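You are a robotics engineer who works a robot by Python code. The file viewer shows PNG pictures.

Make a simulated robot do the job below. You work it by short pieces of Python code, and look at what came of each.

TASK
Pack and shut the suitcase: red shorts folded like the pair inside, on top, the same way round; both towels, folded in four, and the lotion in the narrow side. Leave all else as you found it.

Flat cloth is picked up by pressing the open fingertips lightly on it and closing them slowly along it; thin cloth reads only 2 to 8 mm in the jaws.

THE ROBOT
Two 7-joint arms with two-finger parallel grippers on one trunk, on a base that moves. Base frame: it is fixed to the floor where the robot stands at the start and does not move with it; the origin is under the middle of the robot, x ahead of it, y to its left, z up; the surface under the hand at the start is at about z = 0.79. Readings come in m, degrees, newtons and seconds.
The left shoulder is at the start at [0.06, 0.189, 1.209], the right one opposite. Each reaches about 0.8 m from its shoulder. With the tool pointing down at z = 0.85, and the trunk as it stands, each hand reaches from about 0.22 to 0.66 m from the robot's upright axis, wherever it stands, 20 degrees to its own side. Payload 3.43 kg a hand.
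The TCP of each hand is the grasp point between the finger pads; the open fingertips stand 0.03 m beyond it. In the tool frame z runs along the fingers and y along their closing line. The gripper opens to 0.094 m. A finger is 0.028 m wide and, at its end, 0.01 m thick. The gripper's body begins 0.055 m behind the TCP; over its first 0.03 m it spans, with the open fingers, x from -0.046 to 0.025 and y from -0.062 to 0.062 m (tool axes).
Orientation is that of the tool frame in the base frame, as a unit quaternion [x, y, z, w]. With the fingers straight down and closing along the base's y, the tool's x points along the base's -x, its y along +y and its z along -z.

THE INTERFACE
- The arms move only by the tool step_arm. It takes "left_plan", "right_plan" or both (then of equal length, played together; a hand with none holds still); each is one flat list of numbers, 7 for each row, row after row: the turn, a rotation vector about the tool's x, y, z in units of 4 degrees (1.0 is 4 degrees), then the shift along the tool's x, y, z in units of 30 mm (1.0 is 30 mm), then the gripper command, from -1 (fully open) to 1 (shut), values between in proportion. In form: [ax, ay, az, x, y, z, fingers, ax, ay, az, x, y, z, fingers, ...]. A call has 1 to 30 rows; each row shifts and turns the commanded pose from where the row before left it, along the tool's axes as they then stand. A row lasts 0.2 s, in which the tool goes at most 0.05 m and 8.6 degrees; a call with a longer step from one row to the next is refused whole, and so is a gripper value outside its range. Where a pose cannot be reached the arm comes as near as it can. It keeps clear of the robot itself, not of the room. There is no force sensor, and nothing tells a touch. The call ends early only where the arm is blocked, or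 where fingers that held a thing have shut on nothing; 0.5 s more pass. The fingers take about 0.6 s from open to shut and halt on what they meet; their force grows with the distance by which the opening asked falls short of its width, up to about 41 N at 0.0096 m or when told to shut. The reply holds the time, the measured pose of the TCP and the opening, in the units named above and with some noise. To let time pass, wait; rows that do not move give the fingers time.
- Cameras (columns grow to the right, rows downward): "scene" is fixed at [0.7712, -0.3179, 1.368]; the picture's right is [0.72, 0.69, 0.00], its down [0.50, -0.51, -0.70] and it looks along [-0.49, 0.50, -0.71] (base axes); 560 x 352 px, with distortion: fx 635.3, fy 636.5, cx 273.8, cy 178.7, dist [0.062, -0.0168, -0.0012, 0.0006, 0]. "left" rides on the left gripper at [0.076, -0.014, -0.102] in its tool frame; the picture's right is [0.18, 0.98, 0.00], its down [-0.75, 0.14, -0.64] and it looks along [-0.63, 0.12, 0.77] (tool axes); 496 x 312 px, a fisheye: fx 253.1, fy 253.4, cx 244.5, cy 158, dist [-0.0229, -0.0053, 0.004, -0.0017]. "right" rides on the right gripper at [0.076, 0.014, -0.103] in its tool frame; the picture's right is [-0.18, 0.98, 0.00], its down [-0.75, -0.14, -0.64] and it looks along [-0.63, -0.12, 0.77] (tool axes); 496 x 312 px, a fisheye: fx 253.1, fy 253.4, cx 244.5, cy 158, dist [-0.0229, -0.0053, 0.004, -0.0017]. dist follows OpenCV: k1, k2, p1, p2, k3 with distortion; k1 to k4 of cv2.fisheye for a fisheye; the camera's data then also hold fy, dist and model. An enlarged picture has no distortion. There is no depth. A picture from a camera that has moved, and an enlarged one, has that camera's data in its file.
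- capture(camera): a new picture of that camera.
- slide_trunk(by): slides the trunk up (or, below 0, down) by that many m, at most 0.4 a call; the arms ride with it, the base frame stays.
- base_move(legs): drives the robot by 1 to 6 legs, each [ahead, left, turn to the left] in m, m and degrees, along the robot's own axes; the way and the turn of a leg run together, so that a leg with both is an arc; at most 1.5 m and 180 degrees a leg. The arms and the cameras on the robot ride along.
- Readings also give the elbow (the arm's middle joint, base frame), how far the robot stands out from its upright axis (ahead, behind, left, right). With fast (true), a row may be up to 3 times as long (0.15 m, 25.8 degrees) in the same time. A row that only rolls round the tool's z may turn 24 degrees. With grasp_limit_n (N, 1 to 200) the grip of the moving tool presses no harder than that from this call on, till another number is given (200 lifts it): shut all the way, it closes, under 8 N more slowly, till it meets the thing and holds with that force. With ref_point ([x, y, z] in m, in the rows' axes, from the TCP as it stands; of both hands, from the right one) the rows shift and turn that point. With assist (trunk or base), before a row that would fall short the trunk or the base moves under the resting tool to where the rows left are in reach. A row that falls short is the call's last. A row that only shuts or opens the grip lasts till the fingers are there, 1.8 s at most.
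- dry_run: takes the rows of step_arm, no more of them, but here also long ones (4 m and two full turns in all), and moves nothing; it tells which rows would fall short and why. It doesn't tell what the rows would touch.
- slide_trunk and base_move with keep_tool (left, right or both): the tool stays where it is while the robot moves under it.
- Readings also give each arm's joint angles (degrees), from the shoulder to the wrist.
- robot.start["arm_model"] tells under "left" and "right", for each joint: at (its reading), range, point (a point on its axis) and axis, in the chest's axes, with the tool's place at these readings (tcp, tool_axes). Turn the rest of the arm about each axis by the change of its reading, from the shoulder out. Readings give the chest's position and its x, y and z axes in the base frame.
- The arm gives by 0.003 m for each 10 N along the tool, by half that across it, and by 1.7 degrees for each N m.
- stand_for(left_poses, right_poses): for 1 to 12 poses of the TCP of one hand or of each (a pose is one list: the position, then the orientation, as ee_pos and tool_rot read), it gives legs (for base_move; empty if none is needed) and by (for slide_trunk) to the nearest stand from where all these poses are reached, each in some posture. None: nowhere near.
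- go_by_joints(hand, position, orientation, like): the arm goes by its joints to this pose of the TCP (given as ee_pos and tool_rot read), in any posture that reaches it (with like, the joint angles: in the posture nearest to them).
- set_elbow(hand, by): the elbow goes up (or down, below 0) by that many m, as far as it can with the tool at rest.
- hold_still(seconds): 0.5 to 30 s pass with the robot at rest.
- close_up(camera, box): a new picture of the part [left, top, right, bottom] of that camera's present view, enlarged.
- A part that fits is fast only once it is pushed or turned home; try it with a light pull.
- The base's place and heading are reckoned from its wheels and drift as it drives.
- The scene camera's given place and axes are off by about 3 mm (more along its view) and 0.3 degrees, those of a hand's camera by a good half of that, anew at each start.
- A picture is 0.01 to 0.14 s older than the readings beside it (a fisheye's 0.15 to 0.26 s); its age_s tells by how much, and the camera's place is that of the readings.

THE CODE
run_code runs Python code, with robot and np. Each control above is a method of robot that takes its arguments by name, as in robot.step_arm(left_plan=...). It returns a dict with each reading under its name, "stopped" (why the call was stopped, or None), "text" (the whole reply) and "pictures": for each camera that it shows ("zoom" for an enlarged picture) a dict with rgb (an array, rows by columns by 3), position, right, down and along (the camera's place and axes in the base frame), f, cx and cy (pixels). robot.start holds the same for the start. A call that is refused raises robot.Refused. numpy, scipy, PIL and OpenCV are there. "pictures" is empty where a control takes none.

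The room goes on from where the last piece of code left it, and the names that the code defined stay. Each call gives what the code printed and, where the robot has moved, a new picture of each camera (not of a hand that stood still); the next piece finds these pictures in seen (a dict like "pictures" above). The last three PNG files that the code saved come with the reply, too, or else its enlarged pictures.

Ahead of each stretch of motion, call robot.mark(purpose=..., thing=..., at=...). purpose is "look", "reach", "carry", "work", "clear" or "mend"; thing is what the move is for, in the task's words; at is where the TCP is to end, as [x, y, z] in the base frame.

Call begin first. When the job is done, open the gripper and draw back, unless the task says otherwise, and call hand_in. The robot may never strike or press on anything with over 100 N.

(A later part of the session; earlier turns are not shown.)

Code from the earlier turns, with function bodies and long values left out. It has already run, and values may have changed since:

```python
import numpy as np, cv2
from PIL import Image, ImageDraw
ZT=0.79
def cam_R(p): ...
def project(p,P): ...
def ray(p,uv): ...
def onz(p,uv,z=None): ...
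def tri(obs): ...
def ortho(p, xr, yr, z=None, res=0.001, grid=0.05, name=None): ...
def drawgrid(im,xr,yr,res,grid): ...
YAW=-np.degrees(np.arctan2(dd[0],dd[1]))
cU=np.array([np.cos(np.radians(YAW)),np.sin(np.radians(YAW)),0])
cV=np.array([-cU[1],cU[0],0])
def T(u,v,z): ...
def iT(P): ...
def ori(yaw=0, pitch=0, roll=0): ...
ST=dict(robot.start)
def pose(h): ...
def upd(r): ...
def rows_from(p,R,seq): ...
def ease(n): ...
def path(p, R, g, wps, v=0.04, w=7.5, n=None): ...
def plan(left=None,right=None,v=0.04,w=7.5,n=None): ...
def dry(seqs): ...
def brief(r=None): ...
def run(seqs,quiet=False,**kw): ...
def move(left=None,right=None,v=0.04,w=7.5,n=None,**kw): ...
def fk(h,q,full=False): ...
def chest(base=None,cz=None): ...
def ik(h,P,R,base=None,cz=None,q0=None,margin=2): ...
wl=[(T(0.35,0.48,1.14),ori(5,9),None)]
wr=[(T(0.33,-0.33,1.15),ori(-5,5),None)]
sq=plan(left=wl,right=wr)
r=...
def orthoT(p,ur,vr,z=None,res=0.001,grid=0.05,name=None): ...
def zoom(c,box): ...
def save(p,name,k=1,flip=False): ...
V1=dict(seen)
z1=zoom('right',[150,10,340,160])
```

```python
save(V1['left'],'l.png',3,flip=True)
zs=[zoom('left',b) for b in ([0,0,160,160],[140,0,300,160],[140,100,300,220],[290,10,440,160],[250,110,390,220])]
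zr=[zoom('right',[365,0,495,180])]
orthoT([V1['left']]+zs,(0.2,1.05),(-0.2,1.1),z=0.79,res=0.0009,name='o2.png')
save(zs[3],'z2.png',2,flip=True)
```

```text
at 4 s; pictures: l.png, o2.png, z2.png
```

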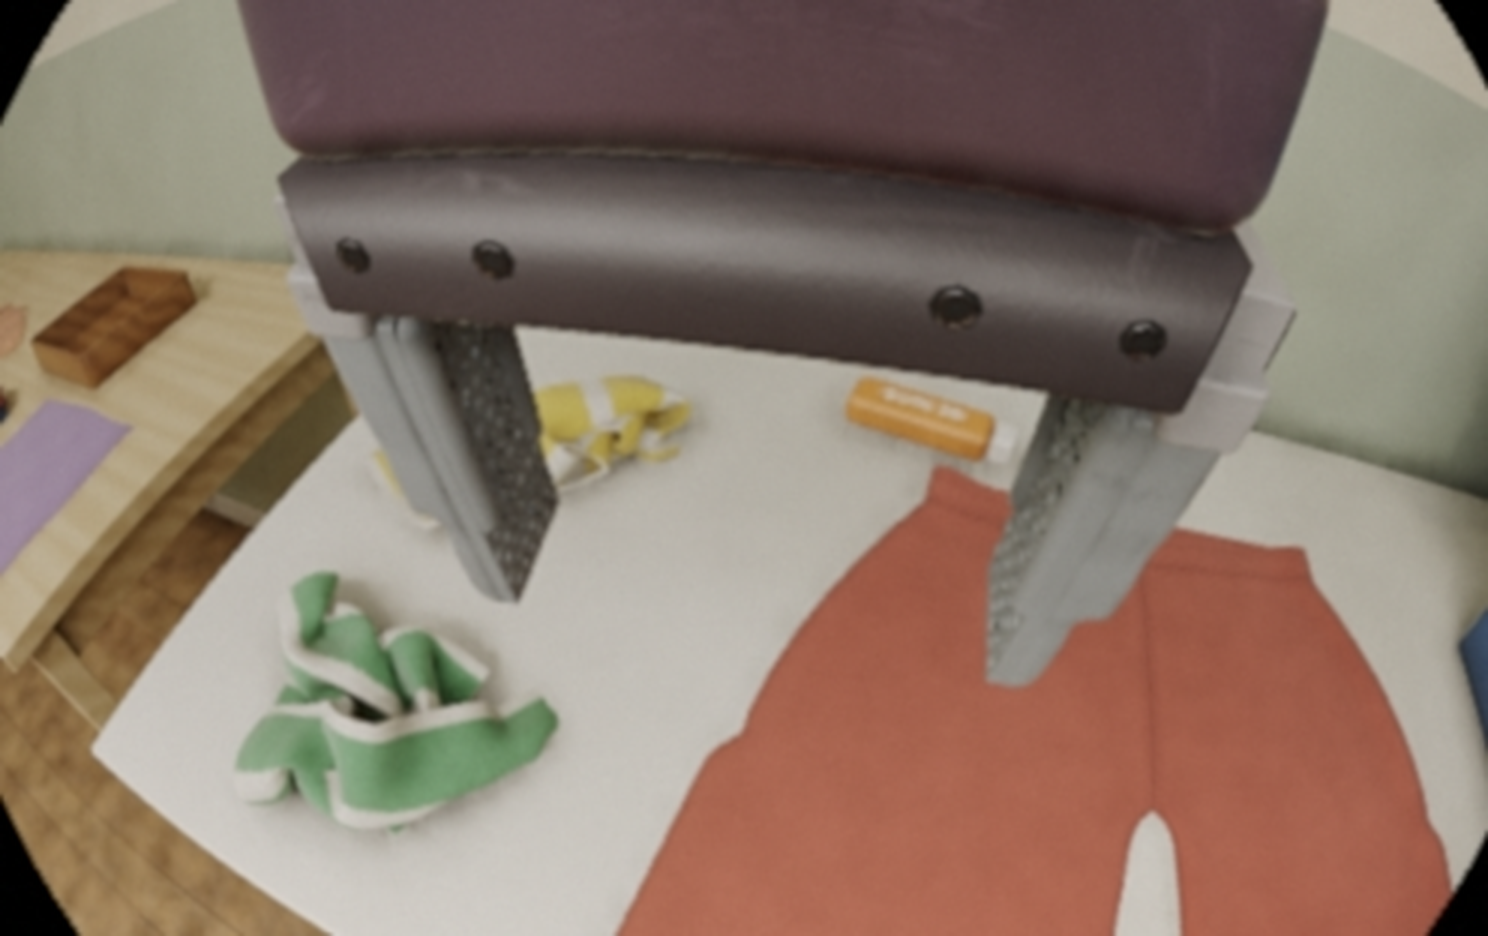

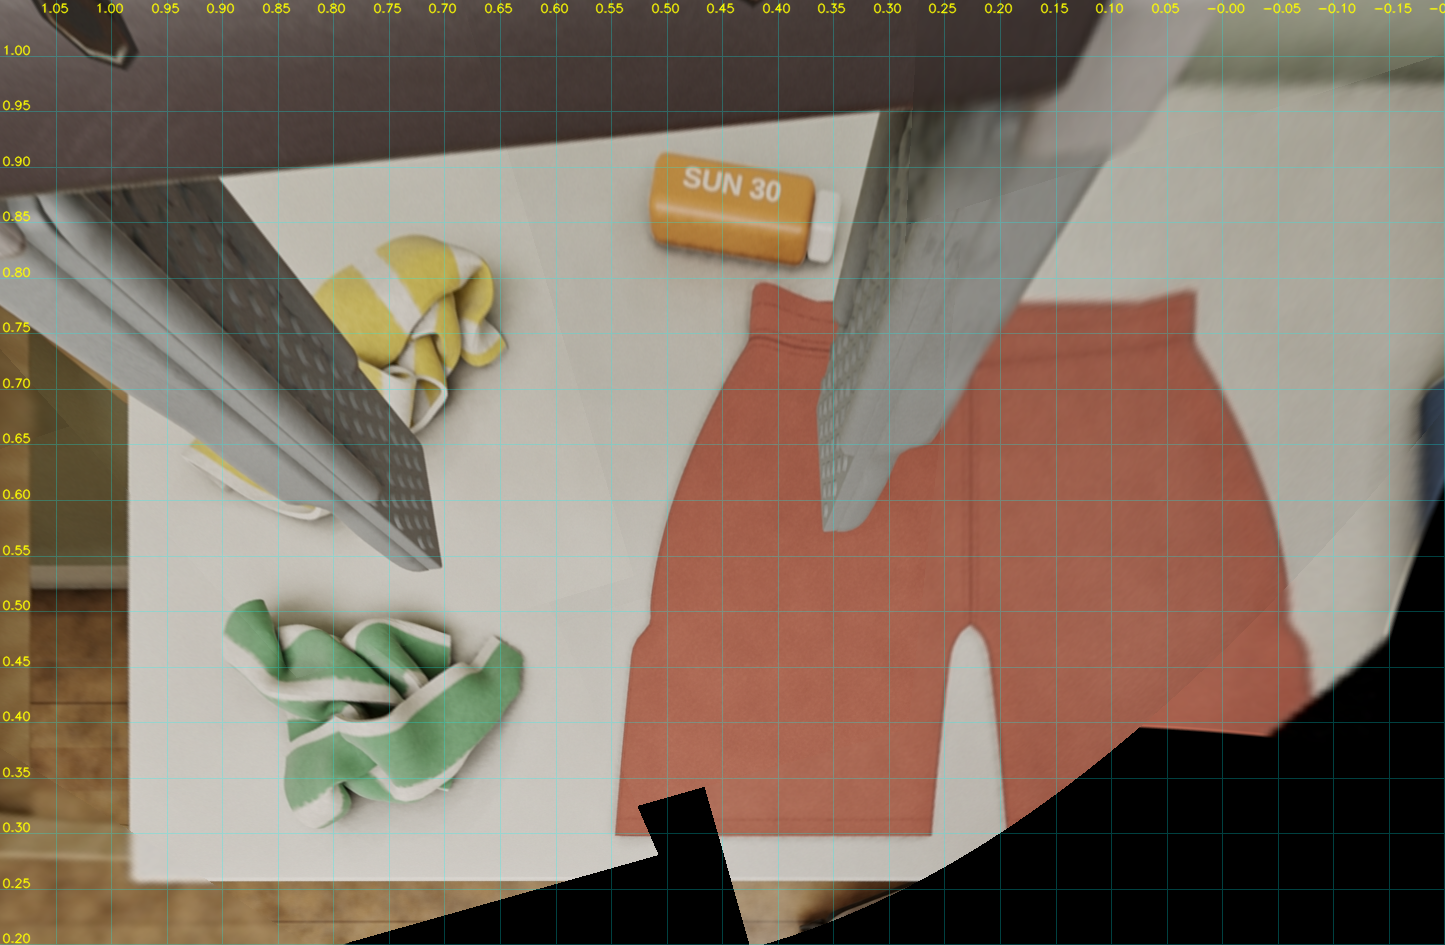

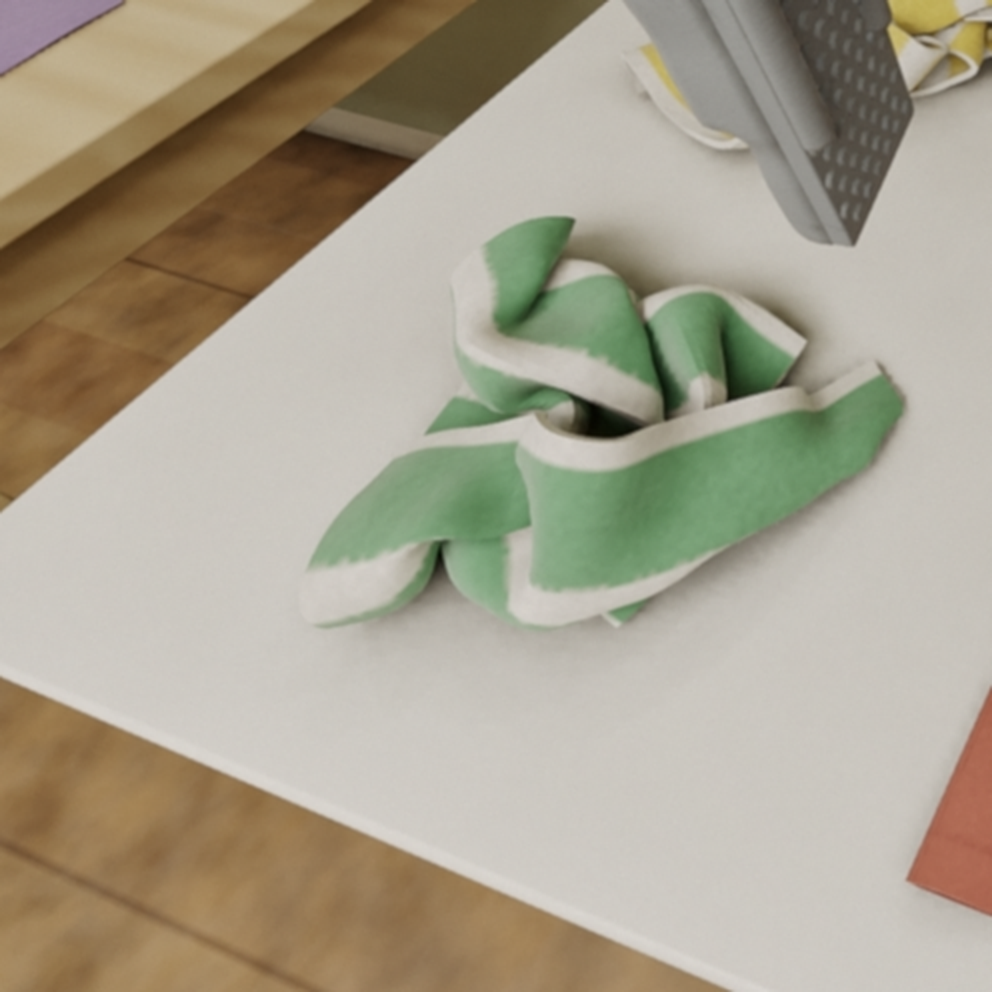

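```python
a=zoom('scene',[0,200,94,294]); b=zoom('scene',[220,130,330,240]); c=zoom('scene',[440,70,559,200])
d=zoom('left',[150,120,210,180]); 
e=zoom('right',[160,30,240,140]); f=zoom('right',[260,10,340,90]); g=zoom('right',[380,90,470,170]); h=zoom('right',[230,90,330,160])
def mont(ps,name,flip=None,H=600,cols=None):
    ims=[]
    for i,p in enumerate(ps):
        im=p['rgb'] if isinstance(p,dict) else p
        if flip and flip[i]: im=im[::-1,::-1]
        ims.append(cv2.resize(np.ascontiguousarray(im),(int(im.shape[1]*H/im.shape[0]),H),interpolation=cv2.INTER_CUBIC))
    cols=cols or len(ims); rows=[np.hstack(ims[i:i+cols]) for i in range(0,len(ims),cols)]; W=max(r.shape[1] for r in rows)
    Image.fromarray(np.vstack([np.pad(r,((0,0),(0,W-r.shape[1]),(0,0))) for r in rows])).save(name)
mont([a,b,c],'m1.png',H=520); mont([d,g],'m2.png',[1,1],H=700); mont([e,f,h],'m3.png',[1,1,1],H=560)
```

```text
at 4 s; pictures: m2.png, m3.png
```

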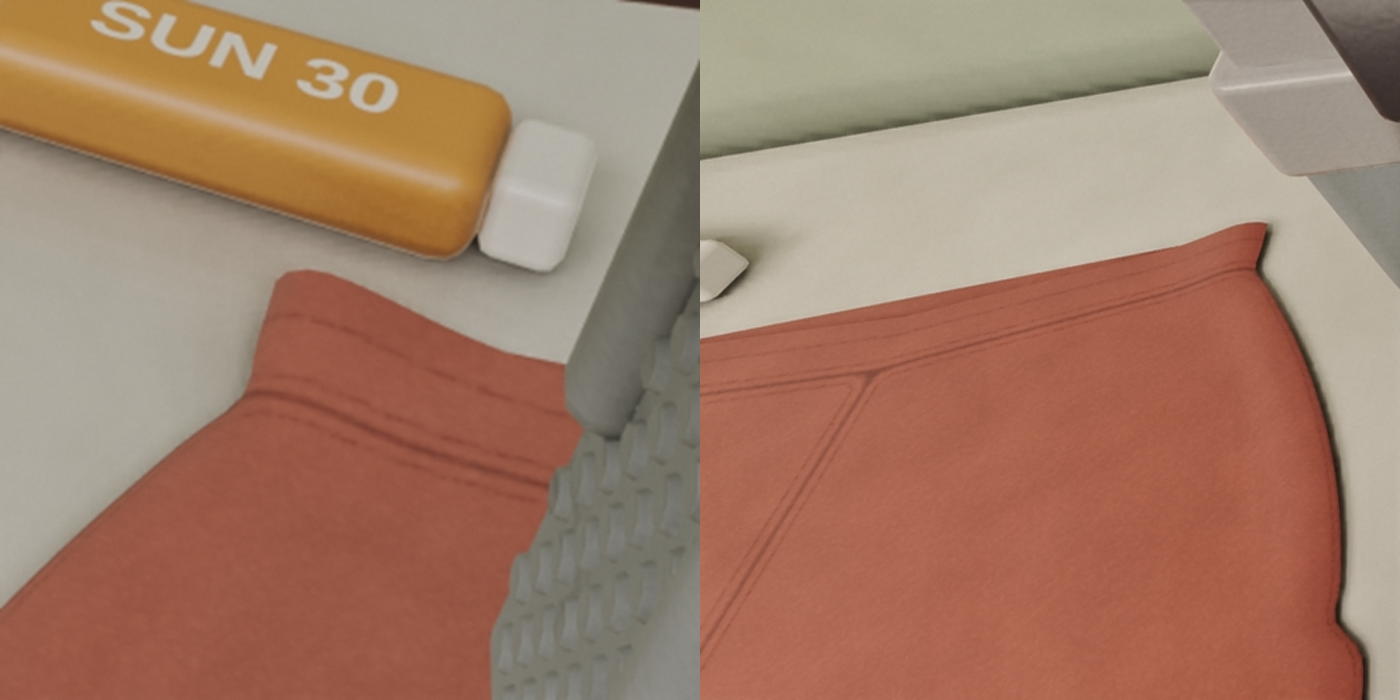

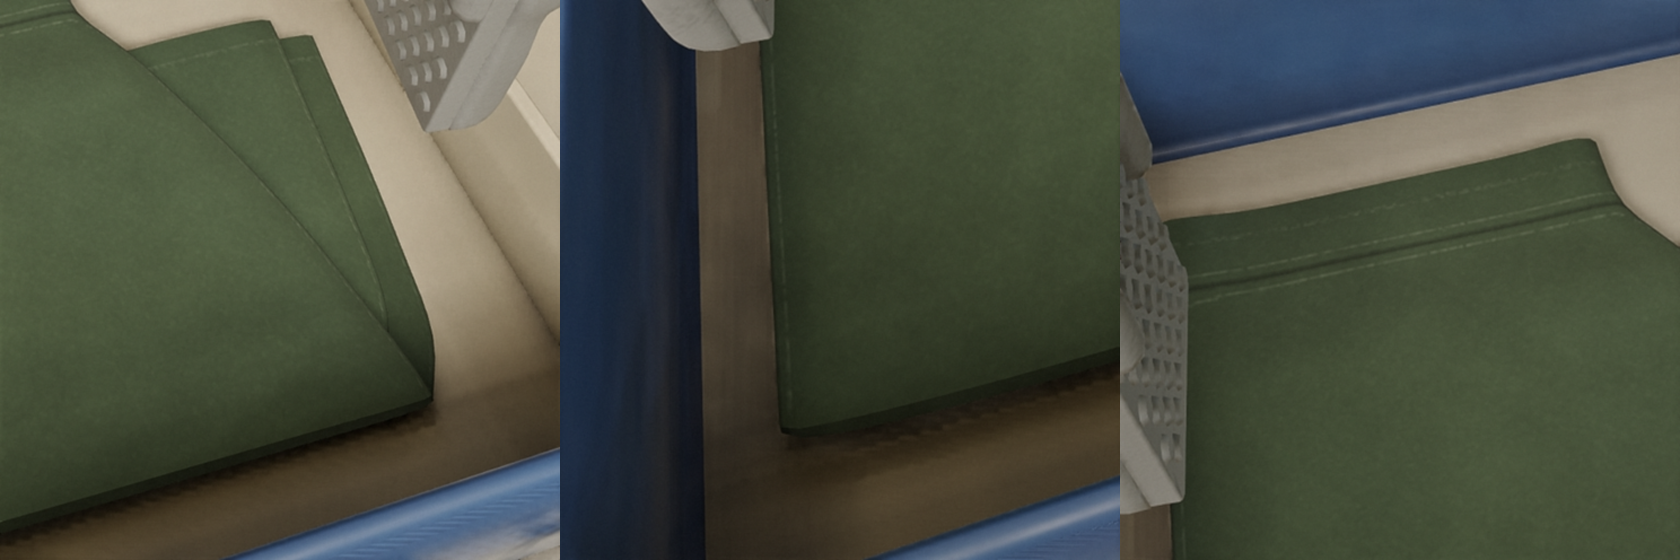

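View /workdir/runs/start0/m1.png

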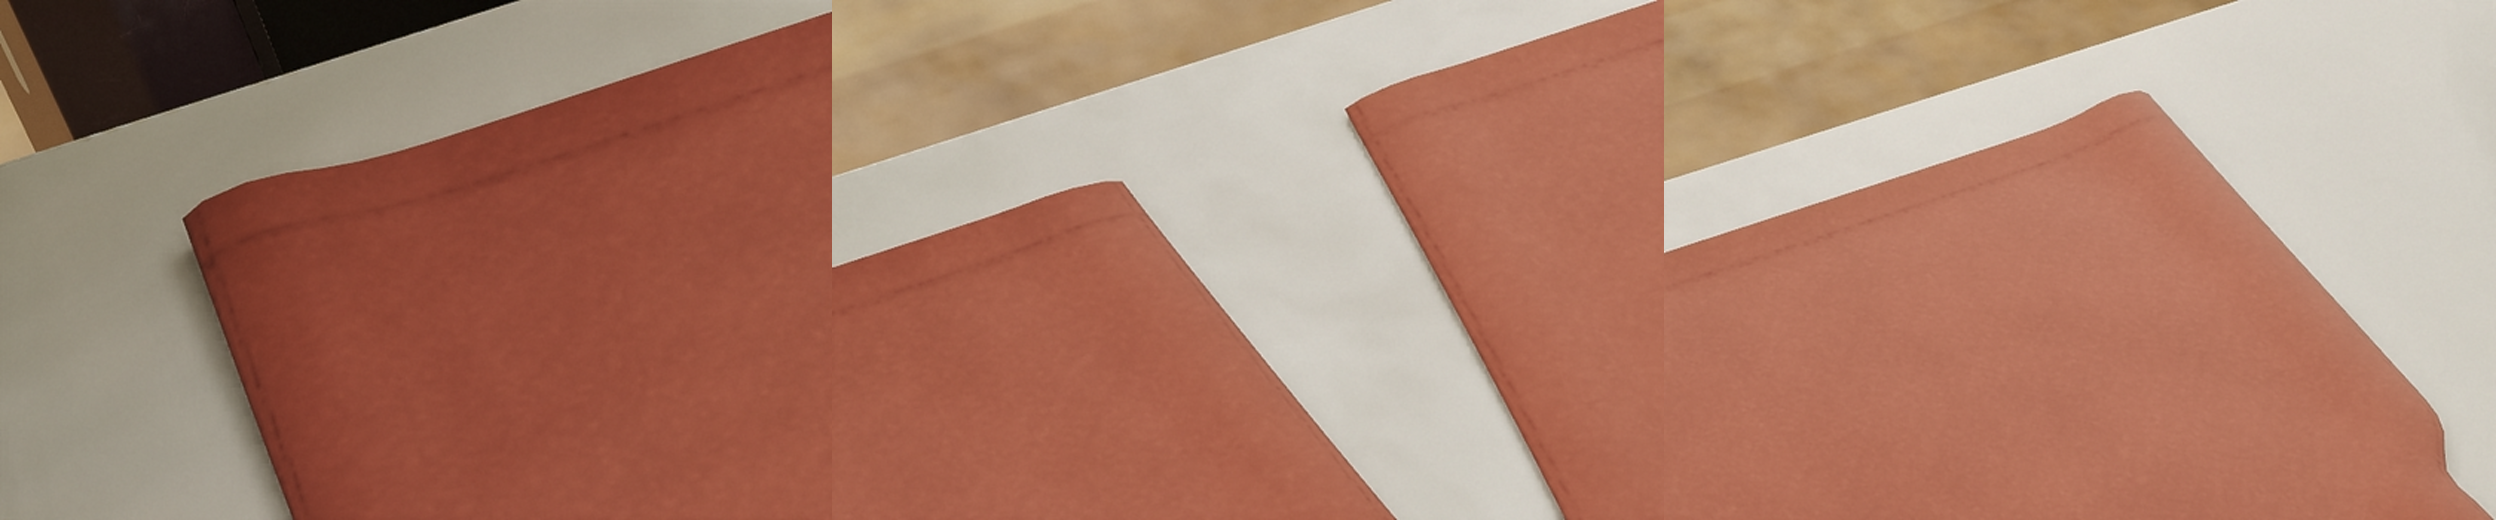

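```python
a=zoom('scene',[0,0,230,230]); im=np.clip(255*(a['rgb']/255.)**0.5,0,255).astype(np.uint8).copy()
print(im.shape)
for x in (0.0,0.05,0.1):
    for y in (-0.1,-0.05,0,0.05,0.1):
        uv=project(a,np.array([[x,y,0.55],[x,y,1.0]])); 
        col={0.0:(255,0,0),0.05:(0,255,0),0.1:(0,128,255)}[x]
        m=project(a,np.array([x,y,0.8])); cv2.circle(im,tuple(map(int,m)),3,col,-1); cv2.putText(im,f'{y}',tuple(map(int,m)),0,0.4,col,1)
save(im,'c.png',2)
```

```text
(350, 560, 3)
at 4 s; pictures: c.png
```

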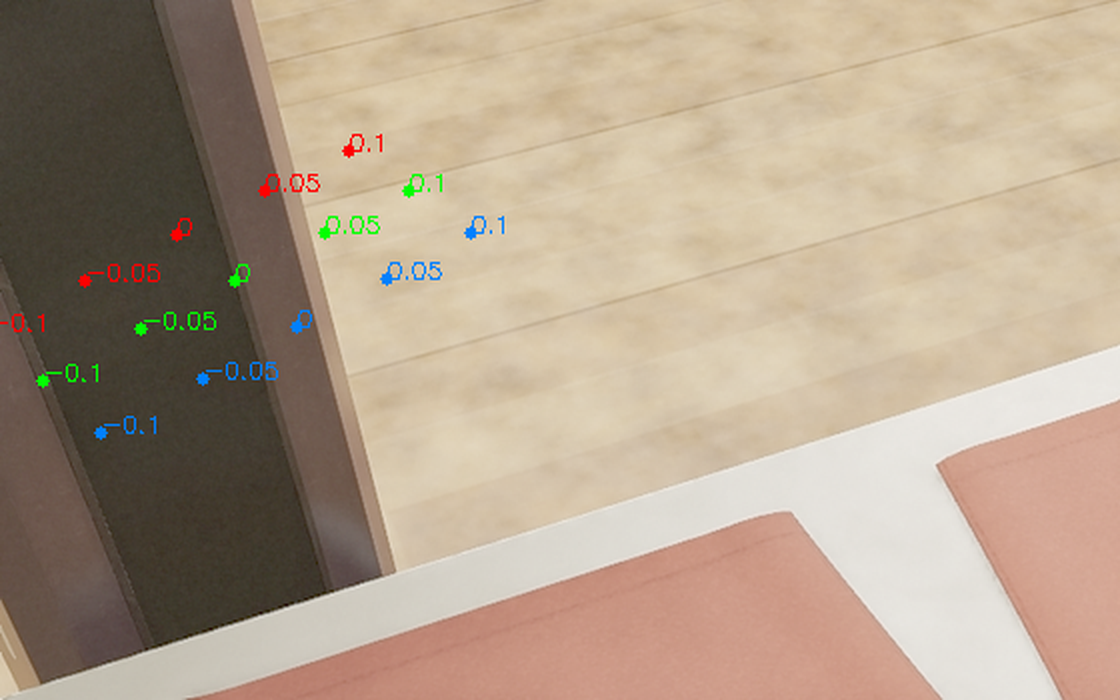

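```python
import time
def baseT(u,v,hd): p=T(u,v,0); return [p[0],p[1],YAW+hd]
def skel(h,q,base,cz):
    P,A,pts=fk(h,q,True); c,Rc=chest(base,cz)
    S=np.vstack([pts[1:],P-A[:,2]*0.06,P]); return Rc.apply(S)+c
def dense(S,k=6): return np.vstack([np.linspace(S[i],S[i+1],k) for i in range(len(S)-1)])
def armgap(ql,qr,base,cz):
    a=dense(skel('left',ql,base,cz)); b=dense(skel('right',qr,base,cz)); return np.linalg.norm(a[:,None]-b[None],axis=2).min()
def arc(u,r,th,vc=0.226,k=0.75): return T(u,vc+r*np.cos(np.radians(th)),0.822+k*r*np.sin(np.radians(th)))
def test(far,ub,vb,hd,cz,pf=0):
    near='left' if far=='right' else 'right'; B=baseT(ub,vb,hd); q={'left':[0,40,25,90,0,20,0],'right':[0,40,25,90,0,20,0]}; worst=0; gap=9
    for th in (0,60,120,180):
        q[far],e1,a1=ik(far,arc(0.75,0.185,th),ori(0,pf),B,cz,q[far]); 
        if e1>0.004: return e1,0
        q[near],e2,a2=ik(near,arc(0.33,0.30,th),ori(0,0),B,cz,q[near])
        if e2>0.004: return e2,0
        worst=max(worst,e1,e2); gap=min(gap,armgap(q['left'],q['right'],B,cz))
    return worst,gap
t0=time.time(); res=[]
for far,hds,vbs in(('right',(0,20,35,50),(0.05,0.15,0.25,0.35)),('left',(0,-20,-35,-50),(0.1,0.2,0.3,0.4))):
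    for hd in hds:
        for vb in vbs:
            for ub in (0.08,0.14):
                e,g=test(far,ub,vb,hd,1.2)
                if g>0: print(far,hd,vb,ub,round(e,4),round(g,3))
print(time.time()-t0)
```

```text
right 50 0.15 0.14 0.0 0.011
left -50 0.3 0.14 0.0 0.011
5.570439577102661
at 4 s; pictures: none, as the robot has not moved
```

```python
def cfg(PF,PN,RF,RN,ub,vb,hd,cz):
    B=baseT(ub,vb,hd)
    qr,e1,_=ik('right',PF,RF,B,cz,[0,40,25,90,0,20,0]); 
    if e1>0.002: return None
    ql,e2,_=ik('left',PN,RN,B,cz,[0,20,25,120,0,20,0])
    if e2>0.002: return None
    c,_=chest(B,cz)
    return round(armgap(ql,qr,B,cz),3),round(np.linalg.norm((PN-c)[:2]),3),ql.round(0).tolist(),qr.round(0).tolist()
for nm,PF,PN,RF,RN,vbs in(('start',T(0.75,0.41,0.82),T(0.33,0.526,0.82),ori(0,8),ori(0,0),(0.15,0.25,0.35)),('end',T(0.75,0.04,0.83),T(0.33,-0.074,0.83),ori(0,12,20),ori(0,0,20),(-0.25,-0.18,-0.1))):
    print(nm)
    for hd in (10,21,35,50):
        for ub in (0.06,0.10,0.14):
            for vb in vbs:
                r=cfg(PF,PN,RF,RN,ub,vb,hd,1.2)
                if r: print(hd,ub,vb,r)
```

```text
start
10 0.14 0.35 (np.float64(0.231), np.float64(0.259), [-17.0, 39.0, 54.0, 114.0, -0.0, -26.0, 7.0], [-16.0, 88.0, 2.0, 41.0, -5.0, 42.0, 29.0])
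21 0.1 0.35 (np.float64(0.243), np.float64(0.29), [-26.0, 43.0, 41.0, 108.0, -0.0, -13.0, 5.0], [-2.0, 87.0, 3.0, 41.0, -5.0, 42.0, 27.0])
21 0.14 0.25 (np.float64(0.308), np.float64(0.335), [0.0, 42.0, 45.0, 111.0, -0.0, -17.0, -21.0], [-14.0, 94.0, -3.0, 33.0, -6.0, 49.0, 38.0])
21 0.14 0.35 (np.float64(0.24), np.float64(0.259), [-27.0, 41.0, 47.0, 112.0, -0.0, -20.0, 6.0], [-4.0, 75.0, 12.0, 55.0, -7.0, 31.0, 31.0])
35 0.06 0.35 (np.float64(0.245), np.float64(0.322), [-37.0, 51.0, 30.0, 97.0, 2.0, 2.0, -0.0], [15.0, 84.0, 5.0, 44.0, -4.0, 39.0, 23.0])
35 0.1 0.25 (np.float64(0.301), np.float64(0.359), [-18.0, 47.0, 35.0, 100.0, -2.0, -2.0, -15.0], [4.0, 87.0, 3.0, 41.0, -6.0, 42.0, 36.0])
35 0.1 0.35 (np.float64(0.247), np.float64(0.29), [-37.0, 47.0, 35.0, 103.0, -1.0, -5.0, 3.0], [14.0, 73.0, 14.0, 57.0, -6.0, 29.0, 27.0])
35 0.14 0.25 (np.float64(0.306), np.float64(0.335), [-16.0, 45.0, 38.0, 106.0, -0.0, -9.0, -19.0], [1.0, 76.0, 12.0, 54.0, -8.0, 32.0, 40.0])
35 0.14 0.35 (np.float64(0.248), np.float64(0.259), [-38.0, 44.0, 40.0, 107.0, -0.0, -12.0, 3.0], [12.0, 65.0, 21.0, 66.0, -9.0, 21.0, 31.0])
50 0.06 0.25 (np.float64(0.285), np.float64(0.386), [-34.0, 58.0, 22.0, 87.0, 0.0, 13.0, -17.0], [24.0, 83.0, 6.0, 45.0, -6.0, 39.0, 31.0])
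50 0.06 0.35 (np.float64(0.23), np.float64(0.322), [-48.0, 56.0, 24.0, 90.0, 1.0, 11.0, -2.0], [34.0, 73.0, 14.0, 58.0, -5.0, 28.0, 20.0])
50 0.1 0.15 (np.float64(0.334), np.float64(0.441), [-18.0, 58.0, 22.0, 86.0, 0.0, 14.0, -32.0], [12.0, 92.0, -1.0, 36.0, -7.0, 47.0, 42.0])
50 0.1 0.25 (np.float64(0.294), np.float64(0.359), [-32.0, 53.0, 27.0, 93.0, 1.0, 7.0, -19.0], [22.0, 73.0, 14.0, 57.0, -8.0, 29.0, 35.0])
50 0.1 0.35 (np.float64(0.234), np.float64(0.29), [-48.0, 51.0, 29.0, 96.0, 2.0, 4.0, -3.0], [33.0, 65.0, 21.0, 67.0, -7.0, 20.0, 24.0])
50 0.14 0.15 (np.float64(0.344), np.float64(0.421), [-15.0, 54.0, 26.0, 92.0, 0.0, 8.0, -36.0], [10.0, 79.0, 9.0, 50.0, -9.0, 36.0, 47.0])
50 0.14 0.25 (np.float64(0.303), np.float64(0.335), [-30.0, 50.0, 30.0, 100.0, -10.0, -0.0, -10.0], [19.0, 65.0, 21.0, 65.0, -11.0, 22.0, 41.0])
50 0.14 0.35 (np.float64(0.237), np.float64(0.259), [-48.0, 48.0, 34.0, 102.0, -2.0, -4.0, -0.0], [31.0, 57.0, 29.0, 73.0, -12.0, 13.0, 30.0])
end
10 0.14 -0.1 (np.float64(0.077), np.float64(0.192), [-65.0, 35.0, 56.0, 87.0, -32.0, 21.0, 87.0], [-17.0, 85.0, 5.0, 43.0, 25.0, 29.0, 10.0])
21 0.1 -0.1 (np.float64(0.081), np.float64(0.231), [-66.0, 44.0, 45.0, 84.0, -33.0, 26.0, 77.0], [-4.0, 85.0, 6.0, 43.0, 26.0, 29.0, 6.0])
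21 0.14 -0.18 (np.float64(0.132), np.float64(0.218), [-59.0, 20.0, 80.0, 76.0, -43.0, 23.0, 81.0], [-14.0, 87.0, 4.0, 42.0, 20.0, 28.0, 21.0])
21 0.14 -0.1 (np.float64(0.061), np.float64(0.192), [-71.0, 65.0, 2.0, 117.0, 129.0, -16.0, -79.0], [-6.0, 72.0, 18.0, 52.0, 35.0, 20.0, -2.0])
35 0.06 -0.18 (np.float64(0.093), np.float64(0.29), [-60.0, 66.0, 3.0, 106.0, 126.0, -22.0, -102.0], [6.0, 100.0, -6.0, 27.0, 17.0, 40.0, 20.0])
35 0.06 -0.1 (np.float64(0.069), np.float64(0.271), [-70.0, 67.0, 5.0, 95.0, 146.0, -29.0, -112.0], [14.0, 81.0, 9.0, 46.0, 30.0, 28.0, -1.0])
35 0.1 -0.25 (np.float64(0.125), np.float64(0.29), [-51.0, 64.0, 5.0, 118.0, 84.0, -19.0, -67.0], [-2.0, 108.0, -12.0, 20.0, 12.0, 43.0, 32.0])
35 0.1 -0.18 (np.float64(0.092), np.float64(0.253), [-63.0, 65.0, 2.0, 115.0, 111.0, -19.0, -84.0], [4.0, 82.0, 8.0, 47.0, 25.0, 25.0, 12.0])
35 0.1 -0.1 (np.float64(0.068), np.float64(0.231), [-74.0, 66.0, 5.0, 103.0, 140.0, -25.0, -103.0], [12.0, 69.0, 23.0, 53.0, 40.0, 21.0, -10.0])
35 0.14 -0.25 (np.float64(0.113), np.float64(0.259), [-53.0, 61.0, 12.0, 122.0, 66.0, -21.0, -46.0], [-5.0, 85.0, 5.0, 44.0, 17.0, 25.0, 28.0])
35 0.14 -0.18 (np.float64(0.091), np.float64(0.218), [-66.0, 65.0, 4.0, 121.0, 94.0, -17.0, -61.0], [1.0, 71.0, 19.0, 54.0, 34.0, 17.0, 5.0])
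35 0.14 -0.1 (np.float64(0.065), np.float64(0.192), [-78.0, 65.0, 4.0, 111.0, 134.0, -20.0, -91.0], [10.0, 56.0, 42.0, 50.0, 47.0, 17.0, -17.0])
50 0.06 -0.25 (np.float64(0.124), np.float64(0.322), [-59.0, 68.0, 2.0, 102.0, 120.0, -23.0, -112.0], [17.0, 93.0, -1.0, 35.0, 18.0, 33.0, 21.0])
50 0.06 -0.18 (np.float64(0.092), np.float64(0.29), [-69.0, 68.0, 3.0, 97.0, 133.0, -26.0, -116.0], [24.0, 78.0, 12.0, 49.0, 30.0, 24.0, 2.0])
50 0.06 -0.1 (np.float64(0.056), np.float64(0.271), [-79.0, 69.0, 4.0, 87.0, 147.0, -33.0, -121.0], [32.0, 68.0, 25.0, 52.0, 42.0, 23.0, -17.0])
50 0.1 -0.25 (np.float64(0.126), np.float64(0.29), [-60.0, 66.0, 2.0, 111.0, 102.0, -20.0, -92.0], [15.0, 79.0, 10.0, 50.0, 25.0, 22.0, 16.0])
50 0.1 -0.18 (np.float64(0.094), np.float64(0.253), [-71.0, 66.0, 2.0, 107.0, 121.0, -22.0, -101.0], [22.0, 66.0, 26.0, 53.0, 40.0, 18.0, -6.0])
50 0.1 -0.1 (np.float64(0.048), np.float64(0.231), [-82.0, 67.0, 5.0, 97.0, 142.0, -28.0, -112.0], [31.0, 55.0, 44.0, 50.0, 49.0, 19.0, -24.0])
50 0.14 -0.25 (np.float64(0.128), np.float64(0.259), [-61.0, 63.0, 6.0, 118.0, 81.0, -20.0, -69.0], [12.0, 69.0, 21.0, 56.0, 33.0, 14.0, 9.0])
50 0.14 -0.18 (np.float64(0.092), np.float64(0.218), [-74.0, 65.0, 3.0, 115.0, 105.0, -19.0, -81.0], [19.0, 54.0, 45.0, 50.0, 47.0, 14.0, -11.0])
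50 0.14 -0.1 (np.float64(0.043), np.float64(0.192), [-85.0, 66.0, 4.0, 105.0, 135.0, -23.0, -101.0], [29.0, 43.0, 64.0, 44.0, 54.0, 17.0, -27.0])
at 4 s; pictures: none, as the robot has not moved
```

```python
PF,PN=T(0.745,0.04,0.835),T(0.335,-0.074,0.835)
out=[]
for cz in (1.2,1.28):
  for pf in (10,22):
    for hd in (20,30,40):
        for ub in (0.10,0.14,0.18):
            for vb in (-0.32,-0.26,-0.2):
                r=cfg(PF,PN,ori(0,pf,0),ori(0,0,0),ub,vb,hd,cz)
                if r: out.append((float(r[0]),cz,pf,hd,ub,vb,float(r[1]),r[2],r[3]))
for ub in (0.10,0.14,0.18):
    for o in sorted([o for o in out if o[4]==ub],reverse=True)[:5]: print(o)
print(ST['stands out'])
def rel(P,R,B,cz=None):
    c,Rc=chest(B,cz); c0,R0=chest(); M=R0*Rc.inv()
    return M.apply(P-c)+c0, M*R
def dryB(B,left=None,right=None,cz=None):
    kw={}
    for h,w in(('left',left),('right',right)):
        if w is not None: kw[h+'_plan']=rows_from(*pose(h),[rel(P,R,B,cz)+(0.,) for P,R in w])
    r=robot.dry_run(**kw); print(r['text']); return r
```

```text
(0.144, 1.2, 10, 40, 0.1, -0.2, 0.267, [-50.0, 46.0, 32.0, 101.0, 5.0, 1.0, 5.0], [2.0, 94.0, -3.0, 32.0, -8.0, 50.0, 43.0])
(0.135, 1.2, 22, 40, 0.1, -0.2, 0.267, [-50.0, 46.0, 32.0, 101.0, 5.0, 1.0, 5.0], [-1.0, 80.0, 12.0, 42.0, -28.0, 32.0, 63.0])
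(0.129, 1.2, 22, 30, 0.1, -0.2, 0.267, [-43.0, 44.0, 35.0, 106.0, -1.0, -4.0, 15.0], [-12.0, 101.0, -7.0, 25.0, -20.0, 46.0, 54.0])
(0.124, 1.28, 22, 40, 0.1, -0.2, 0.267, [-50.0, 63.0, 30.0, 91.0, -2.0, -3.0, 12.0], [-1.0, 106.0, -3.0, 27.0, -25.0, 36.0, 59.0])
(0.161, 1.2, 22, 40, 0.14, -0.26, 0.269, [-39.0, 42.0, 37.0, 107.0, -1.0, -7.0, -0.0], [-8.0, 86.0, 6.0, 38.0, -27.0, 38.0, 68.0])
(0.143, 1.2, 10, 40, 0.14, -0.2, 0.232, [-52.0, 43.0, 36.0, 107.0, -1.0, -6.0, 13.0], [-1.0, 80.0, 8.0, 48.0, -11.0, 38.0, 49.0])
(0.14, 1.2, 10, 30, 0.14, -0.2, 0.232, [-45.0, 41.0, 40.0, 110.0, -0.0, -11.0, 16.0], [-11.0, 97.0, -5.0, 29.0, -8.0, 52.0, 46.0])
(0.135, 1.2, 22, 40, 0.14, -0.2, 0.232, [-52.0, 43.0, 36.0, 107.0, -1.0, -6.0, 13.0], [-4.0, 69.0, 26.0, 46.0, -34.0, 27.0, 73.0])
(0.133, 1.28, 10, 40, 0.14, -0.2, 0.232, [-52.0, 59.0, 36.0, 95.0, -1.0, -10.0, 12.0], [-1.0, 101.0, -2.0, 32.0, -10.0, 41.0, 48.0])
(0.198, 1.2, 22, 40, 0.18, -0.32, 0.291, [-24.0, 40.0, 42.0, 111.0, -0.0, -12.0, -15.0], [-15.0, 106.0, -12.0, 23.0, -23.0, 53.0, 67.0])
(0.173, 1.2, 10, 40, 0.18, -0.26, 0.242, [-39.0, 39.0, 43.0, 112.0, -0.0, -14.0, -1.0], [-8.0, 85.0, 4.0, 42.0, -11.0, 43.0, 56.0])
(0.157, 1.2, 22, 40, 0.18, -0.26, 0.242, [-39.0, 39.0, 43.0, 112.0, -0.0, -14.0, -1.0], [-12.0, 75.0, 18.0, 44.0, -32.0, 33.0, 78.0])
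(0.149, 1.2, 22, 30, 0.18, -0.26, 0.242, [-32.0, 37.0, 48.0, 115.0, -0.0, -20.0, 2.0], [-22.0, 91.0, 2.0, 34.0, -26.0, 43.0, 69.0])
(0.147, 1.28, 22, 40, 0.18, -0.26, 0.242, [-39.0, 57.0, 43.0, 99.0, -0.0, -18.0, -1.0], [-12.0, 97.0, 7.0, 32.0, -31.0, 35.0, 76.0])
[0.53, 0.23, 0.39, 0.49]
at 4 s; pictures: none, as the robot has not moved
```

```python
BS=baseT(0.13,0.33,18); BE=baseT(0.18,-0.23,38)
print('S'); dryB(BS,left=[(T(0.33,0.526,0.95),ori(0,0)),(T(0.33,0.526,0.82),ori(0,0)),(T(0.33,0.46,0.97),ori(-10,0))],
   right=[(T(0.745,0.41,0.95),ori(0,8)),(T(0.745,0.41,0.82),ori(0,8)),(T(0.745,0.375,0.90),ori(-10,10))])
print('E'); dryB(BE,left=[(T(0.33,0.0,0.97),ori(10,0)),(T(0.33,-0.04,0.90),ori(5,0)),(T(0.33,-0.08,0.83),ori(0,0,8))],
   right=[(T(0.745,0.07,0.90),ori(10,10)),(T(0.745,0.055,0.87),ori(5,10)),(T(0.745,0.04,0.83),ori(0,10,8))])
```

```text
S
left hand would fall short: row 1, 2, 3 (row 1: the arm would meet the robot's body; short by 0.03 m and 1.0 degrees; the last pose is in reach with the trunk moved by -0.05 m; with assist the robot looks for a place from which the rows are in reach)
E
left hand would fall short: row 1, 2, 3 (row 1: the arm would meet the robot's body; short by 0.014 m and 1.0 degrees; the last pose is in reach with the trunk moved by 0.05 m; with assist the robot looks for a place from which the rows are in reach)
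at 4 s; pictures: scene
```

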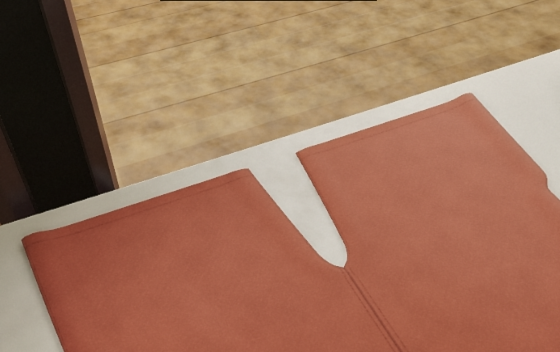

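```python
import re
def okB(B,left=None,right=None,cz=None):
    kw={}
    for h,w in(('left',left),('right',right)):
        if w is not None: kw[h+'_plan']=rows_from(*pose(h),[rel(P,R,B,cz)+(0.,) for P,R in w])
    t=robot.dry_run(**kw)['text']
    if 'short' not in t: return 'OK'
    return ' | '.join(f'{a[0]}:{b} {c[:34]} {d}' for a,b,c,d in re.findall(r'(\w+) hand would fall short: row ([\d, ]+) \(row \d+: ([^;]*); short by ([\d.]+)',t)) or t
t0=time.time()
for cz in (1.21,1.27):
  for pn in (0,-12):
    for ub,vb,hd in((0.13,0.33,18),(0.12,0.30,25),(0.10,0.30,30),(0.13,0.25,25)):
        print('S',cz,pn,ub,vb,hd,okB(baseT(ub,vb,hd),left=[(T(0.34,0.526,0.90),ori(0,pn)),(T(0.34,0.526,0.82),ori(0,pn)),(T(0.34,0.46,0.97),ori(-10,pn))],
   right=[(T(0.74,0.41,0.90),ori(0,10)),(T(0.74,0.41,0.82),ori(0,10)),(T(0.74,0.375,0.90),ori(-10,10))],cz=cz))
    for ub,vb,hd in((0.18,-0.23,38),(0.16,-0.25,42),(0.14,-0.23,45),(0.18,-0.28,45)):
        print('E',cz,pn,ub,vb,hd,okB(baseT(ub,vb,hd),left=[(T(0.34,0.0,0.97),ori(10,pn)),(T(0.34,-0.04,0.90),ori(5,pn)),(T(0.34,-0.08,0.83),ori(0,pn,5))],
   right=[(T(0.74,0.07,0.90),ori(10,10)),(T(0.74,0.055,0.87),ori(5,10)),(T(0.74,0.04,0.83),ori(0,10,5))],cz=cz))
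print(time.time()-t0)
```

```text
S 1.21 0 0.13 0.33 18 l:1, 3 the arm would meet the robot's bod 0.015
S 1.21 0 0.12 0.3 25 OK
S 1.21 0 0.1 0.3 30 OK
S 1.21 0 0.13 0.25 25 OK
E 1.21 0 0.18 -0.23 38 l:2, 3 the arm would meet the robot's bod 0.081
E 1.21 0 0.16 -0.25 42 OK
E 1.21 0 0.14 -0.23 45 OK
E 1.21 0 0.18 -0.28 45 OK
S 1.21 -12 0.13 0.33 18 l:3 the arm would meet the robot's bod 0.036
S 1.21 -12 0.12 0.3 25 OK
S 1.21 -12 0.1 0.3 30 OK
S 1.21 -12 0.13 0.25 25 OK
E 1.21 -12 0.18 -0.23 38 l:3 the arm would meet the robot's bod 0.081
E 1.21 -12 0.16 -0.25 42 OK
E 1.21 -12 0.14 -0.23 45 OK
E 1.21 -12 0.18 -0.28 45 OK
S 1.27 0 0.13 0.33 18 l:3 the arm would meet the robot's bod 0.024
S 1.27 0 0.12 0.3 25 OK
S 1.27 0 0.1 0.3 30 OK
S 1.27 0 0.13 0.25 25 OK
E 1.27 0 0.18 -0.23 38 OK
E 1.27 0 0.16 -0.25 42 OK
E 1.27 0 0.14 -0.23 45 OK
E 1.27 0 0.18 -0.28 45 OK
S 1.27 -12 0.13 0.33 18 l:3 the arm would meet the robot's bod 0.026
S 1.27 -12 0.12 0.3 25 OK
S 1.27 -12 0.1 0.3 30 OK
S 1.27 -12 0.13 0.25 25 OK
E 1.27 -12 0.18 -0.23 38 OK
E 1.27 -12 0.16 -0.25 42 OK
E 1.27 -12 0.14 -0.23 45 OK
E 1.27 -12 0.18 -0.28 45 OK
3.397890090942383
at 4 s; pictures: scene
```

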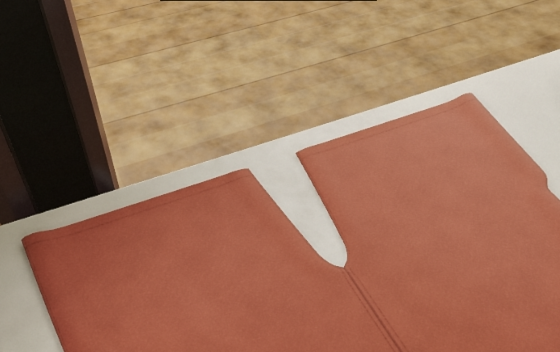

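```python
def leg_to(B,B0=None):
    B0=ST['robot x, y, heading'] if B0 is None else B0
    th0=np.radians(B0[2]); d=np.array([[np.cos(th0),np.sin(th0)],[-np.sin(th0),np.cos(th0)]])@(np.array(B[:2])-np.array(B0[:2]))
    a=np.radians(B[2]-B0[2])
    if abs(a)>1e-6:
        Vm=np.array([[np.sin(a),-(1-np.cos(a))],[1-np.cos(a),np.sin(a)]])/a; d=np.linalg.solve(Vm,d)
    return [float(d[0]),float(d[1]),float(np.degrees(a))]
def baseuv():
    b=ST['robot x, y, heading']; p=iT(np.array([b[0],b[1],0])); return [round(float(p[0]),4),round(float(p[1]),4),round(b[2]-YAW,2)]
def drive(u,v,hd,**kw):
    L=leg_to(baseT(u,v,hd)); t0=ST['t']; r=upd(robot.base_move(legs=[L],**kw)); print('leg',np.round(L,3),'now',baseuv(),'dt',round(ST['t']-t0,1),'stopped',r['stopped']); return r
def ride(P,R,B1,B2):
    c1,R1=chest(B1); c2,R2=chest(B2); M=R2*R1.inv(); return M.apply(P-c1)+c2,M*R
BS=baseT(0.12,0.29,25); BE=baseT(0.16,-0.24,43)
print(iT(ride(T(0.34,0.46,0.97),ori(),BS,BE)[0]),iT(ride(T(0.74,0.375,0.9),ori(),BS,BE)[0]))
print(okB(BS,left=[(T(0.34,0.526,0.90),ori(0,0)),(T(0.34,0.526,0.82),ori(0,0)),(T(0.34,0.46,0.97),ori(-9,0))],
   right=[(T(0.74,0.41,0.90),ori(0,10)),(T(0.74,0.41,0.82),ori(0,10)),(T(0.74,0.375,0.90),ori(-9,10))]))
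robot.mark(purpose='reach',thing='red shorts, left side seam',at=list(map(float,T(0.34,0.526,0.82))))
r=drive(0.12,0.29,25); print(r['text'])
```

```text
[ 0.31669954 -0.01033665  0.97      ] [0.7233886  0.03243034 0.9       ]
OK
leg [0.224 0.222 4.153] now [0.1227, 0.2841, np.float64(25.15)] dt 2.6 stopped None
t: 6.2
left_ee_pos: [0.6823, 0.5833, 1.1403]
left_tool_rot: [0.095, 0.992, -0.008, 0.078]
left_opening: 0.094
left_joint angles: [19.5, 22.2, 15.1, 86.0, 6.8, 49.5, -39.2]
left_elbow: [0.425, 0.489, 1.463]
right_ee_pos: [0.4372, -0.1889, 1.1505]
right_tool_rot: [0.183, 0.982, -0.009, 0.039]
right_opening: 0.094
right_joint angles: [63.6, -6.4, 14.9, 126.1, 4.3, 41.7, -41.0]
right_elbow: [0.3081, 0.0028, 1.521]
trunk travel left (down, up): [-0.783, 0.207]
robot x, y, heading: [0.2158, 0.2218, 4.3]
stands out: [0.53, 0.26, 0.39, 0.49]
chest position: [0.2144, 0.2214, 1.2107]
chest axes: [[0.9968, 0.0803, -0.0017], [-0.0803, 0.9968, -0.0004], [0.0017, 0.0006, 1.0]]
at 6 s; pictures: scene, right, left
```

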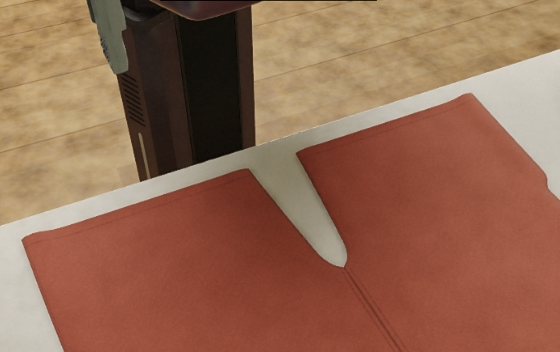

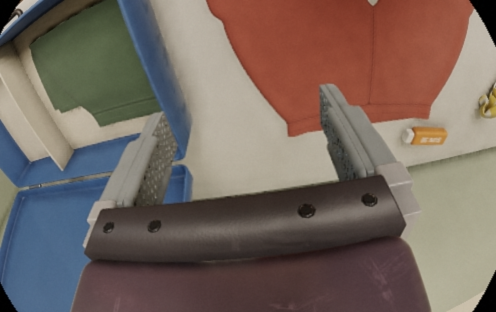

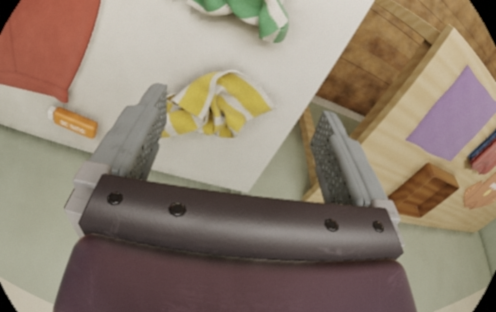

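```python
V2=dict(seen)
zl=zoom('right',[0,150,130,300]); zg=zoom('right',[20,0,190,170]); zy=zoom('left',[150,40,290,160]); zsr=zoom('right',[200,0,350,150]); zsl=zoom('right',[340,0,490,160]); zl2=zoom('left',[0,0,130,150])
mont([zl,zg,zy],'m1.png',[1,1,1],H=560)
a=orthoT([V2['right'],zsr,zsl],(0.42,0.98),(-0.2,0.6),z=0.793,res=0.001)
b=orthoT([V2['left'],zy,zl2],(0.42,0.98),(0.25,1.0),z=0.793,res=0.001)
Image.fromarray(np.hstack([b,a])).save('o1.png')
```

```text
at 6 s; pictures: m1.png, o1.png
```

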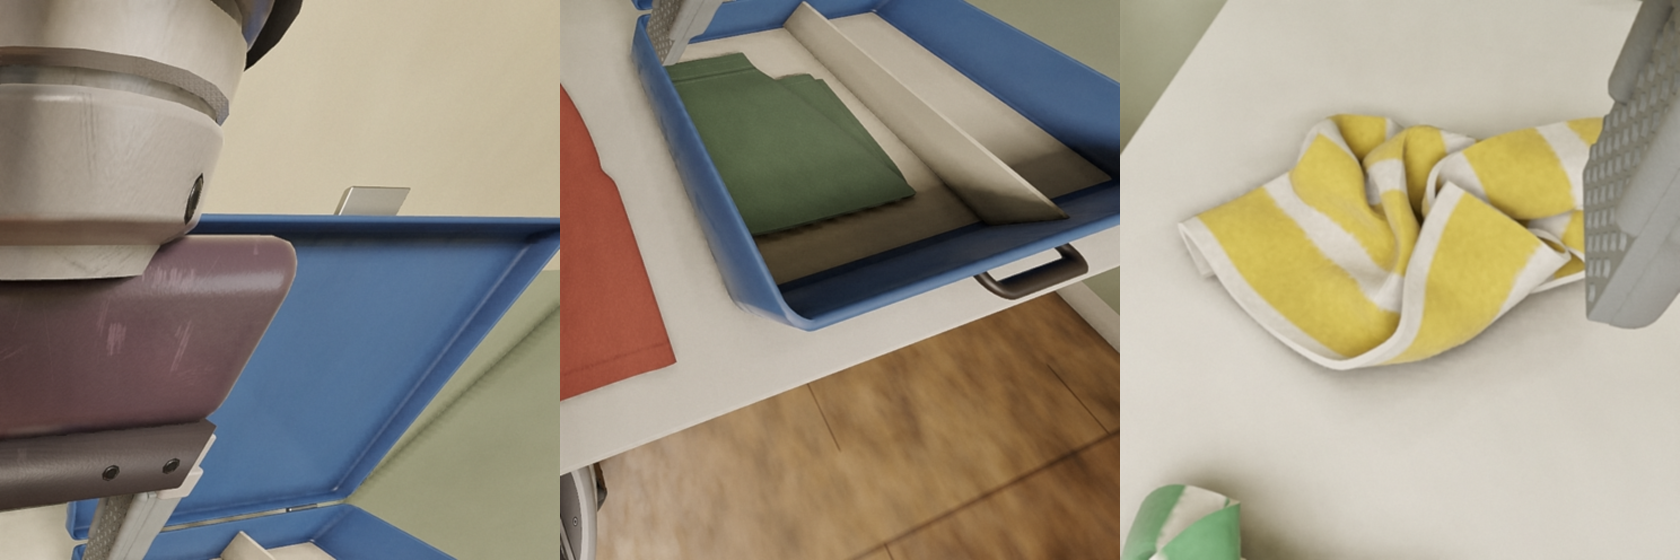

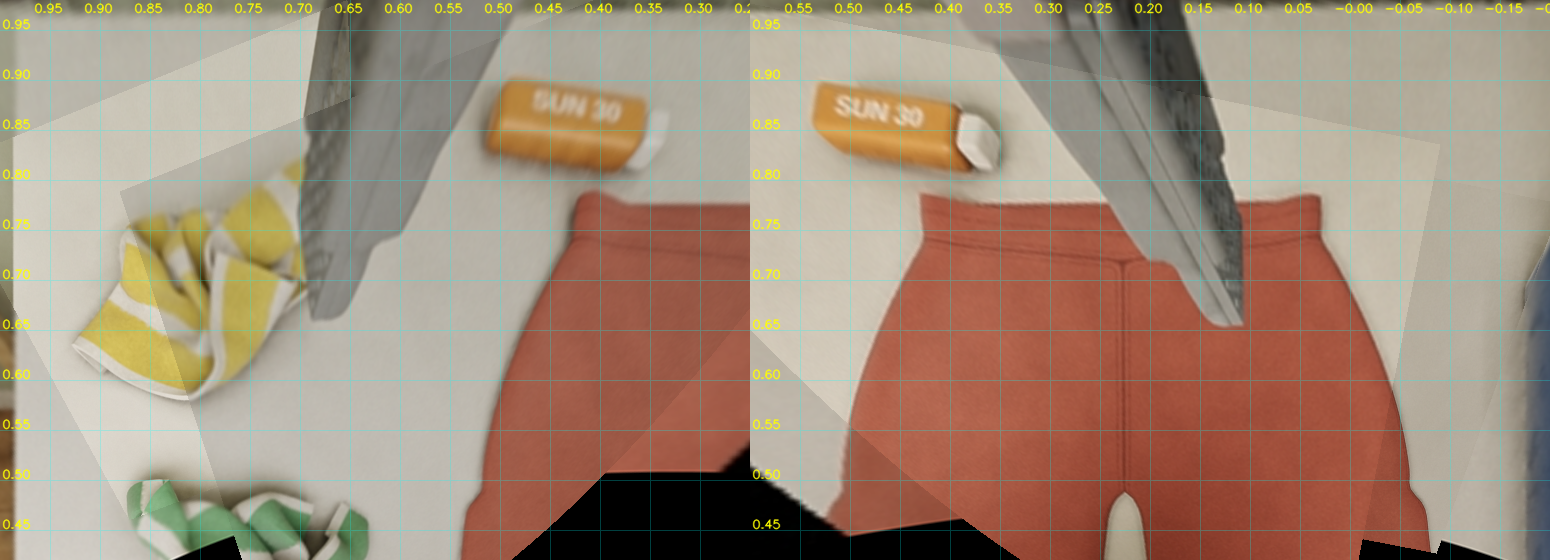

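```python
def G(w): return float(np.clip(1-2*w/0.094,-1,1))
wl=[(T(0.345,0.555,0.93),ori(0,0),G(0.055)),(T(0.335,0.527,0.855),None,None)]
wr=[(T(0.73,0.385,0.92),ori(0,4),G(0.055)),(T(0.748,0.41,0.855),None,None)]
sq=plan(left=wl,right=wr)
print(okB(ST['robot x, y, heading'],left=[(w[0],ori(0,0)) for w in wl]+[(T(0.335,0.505,0.818),ori(0,0))],right=[(w[0],ori(0,4)) for w in wr]+[(T(0.748,0.41,0.818),ori(0,4))]))
r=dry(sq)
if 'short' not in r['text']:
    robot.mark(purpose='reach',thing='red shorts, left hem and waistband corners',at=list(map(float,T(0.335,0.527,0.82))))
    r=run(sq); brief()
```

```text
OK
every row is in reach
left err mm [-1.3 -0.   0. ] deg 0.16 uvz [0.3337 0.527  0.855 ] open 0.056
right err mm [-0.1  0.1  1.2] deg 0.16 uvz [0.7479 0.4101 0.8562] open 0.056
left uvz [0.3337 0.527  0.855 ] open 0.056 J [-14.1, 28.7, 56.2, 101.2, 0.8, -6.3, -12.1]
right uvz [0.7479 0.4101 0.8562] open 0.056 J [-4.3, 85.6, -2.3, 47.0, -2.6, 46.2, 31.5]
t 10.1 base [0.2157, 0.2217, 4.3] chest z 1.2145 stopped None
at 10 s; pictures: scene, right, left
```

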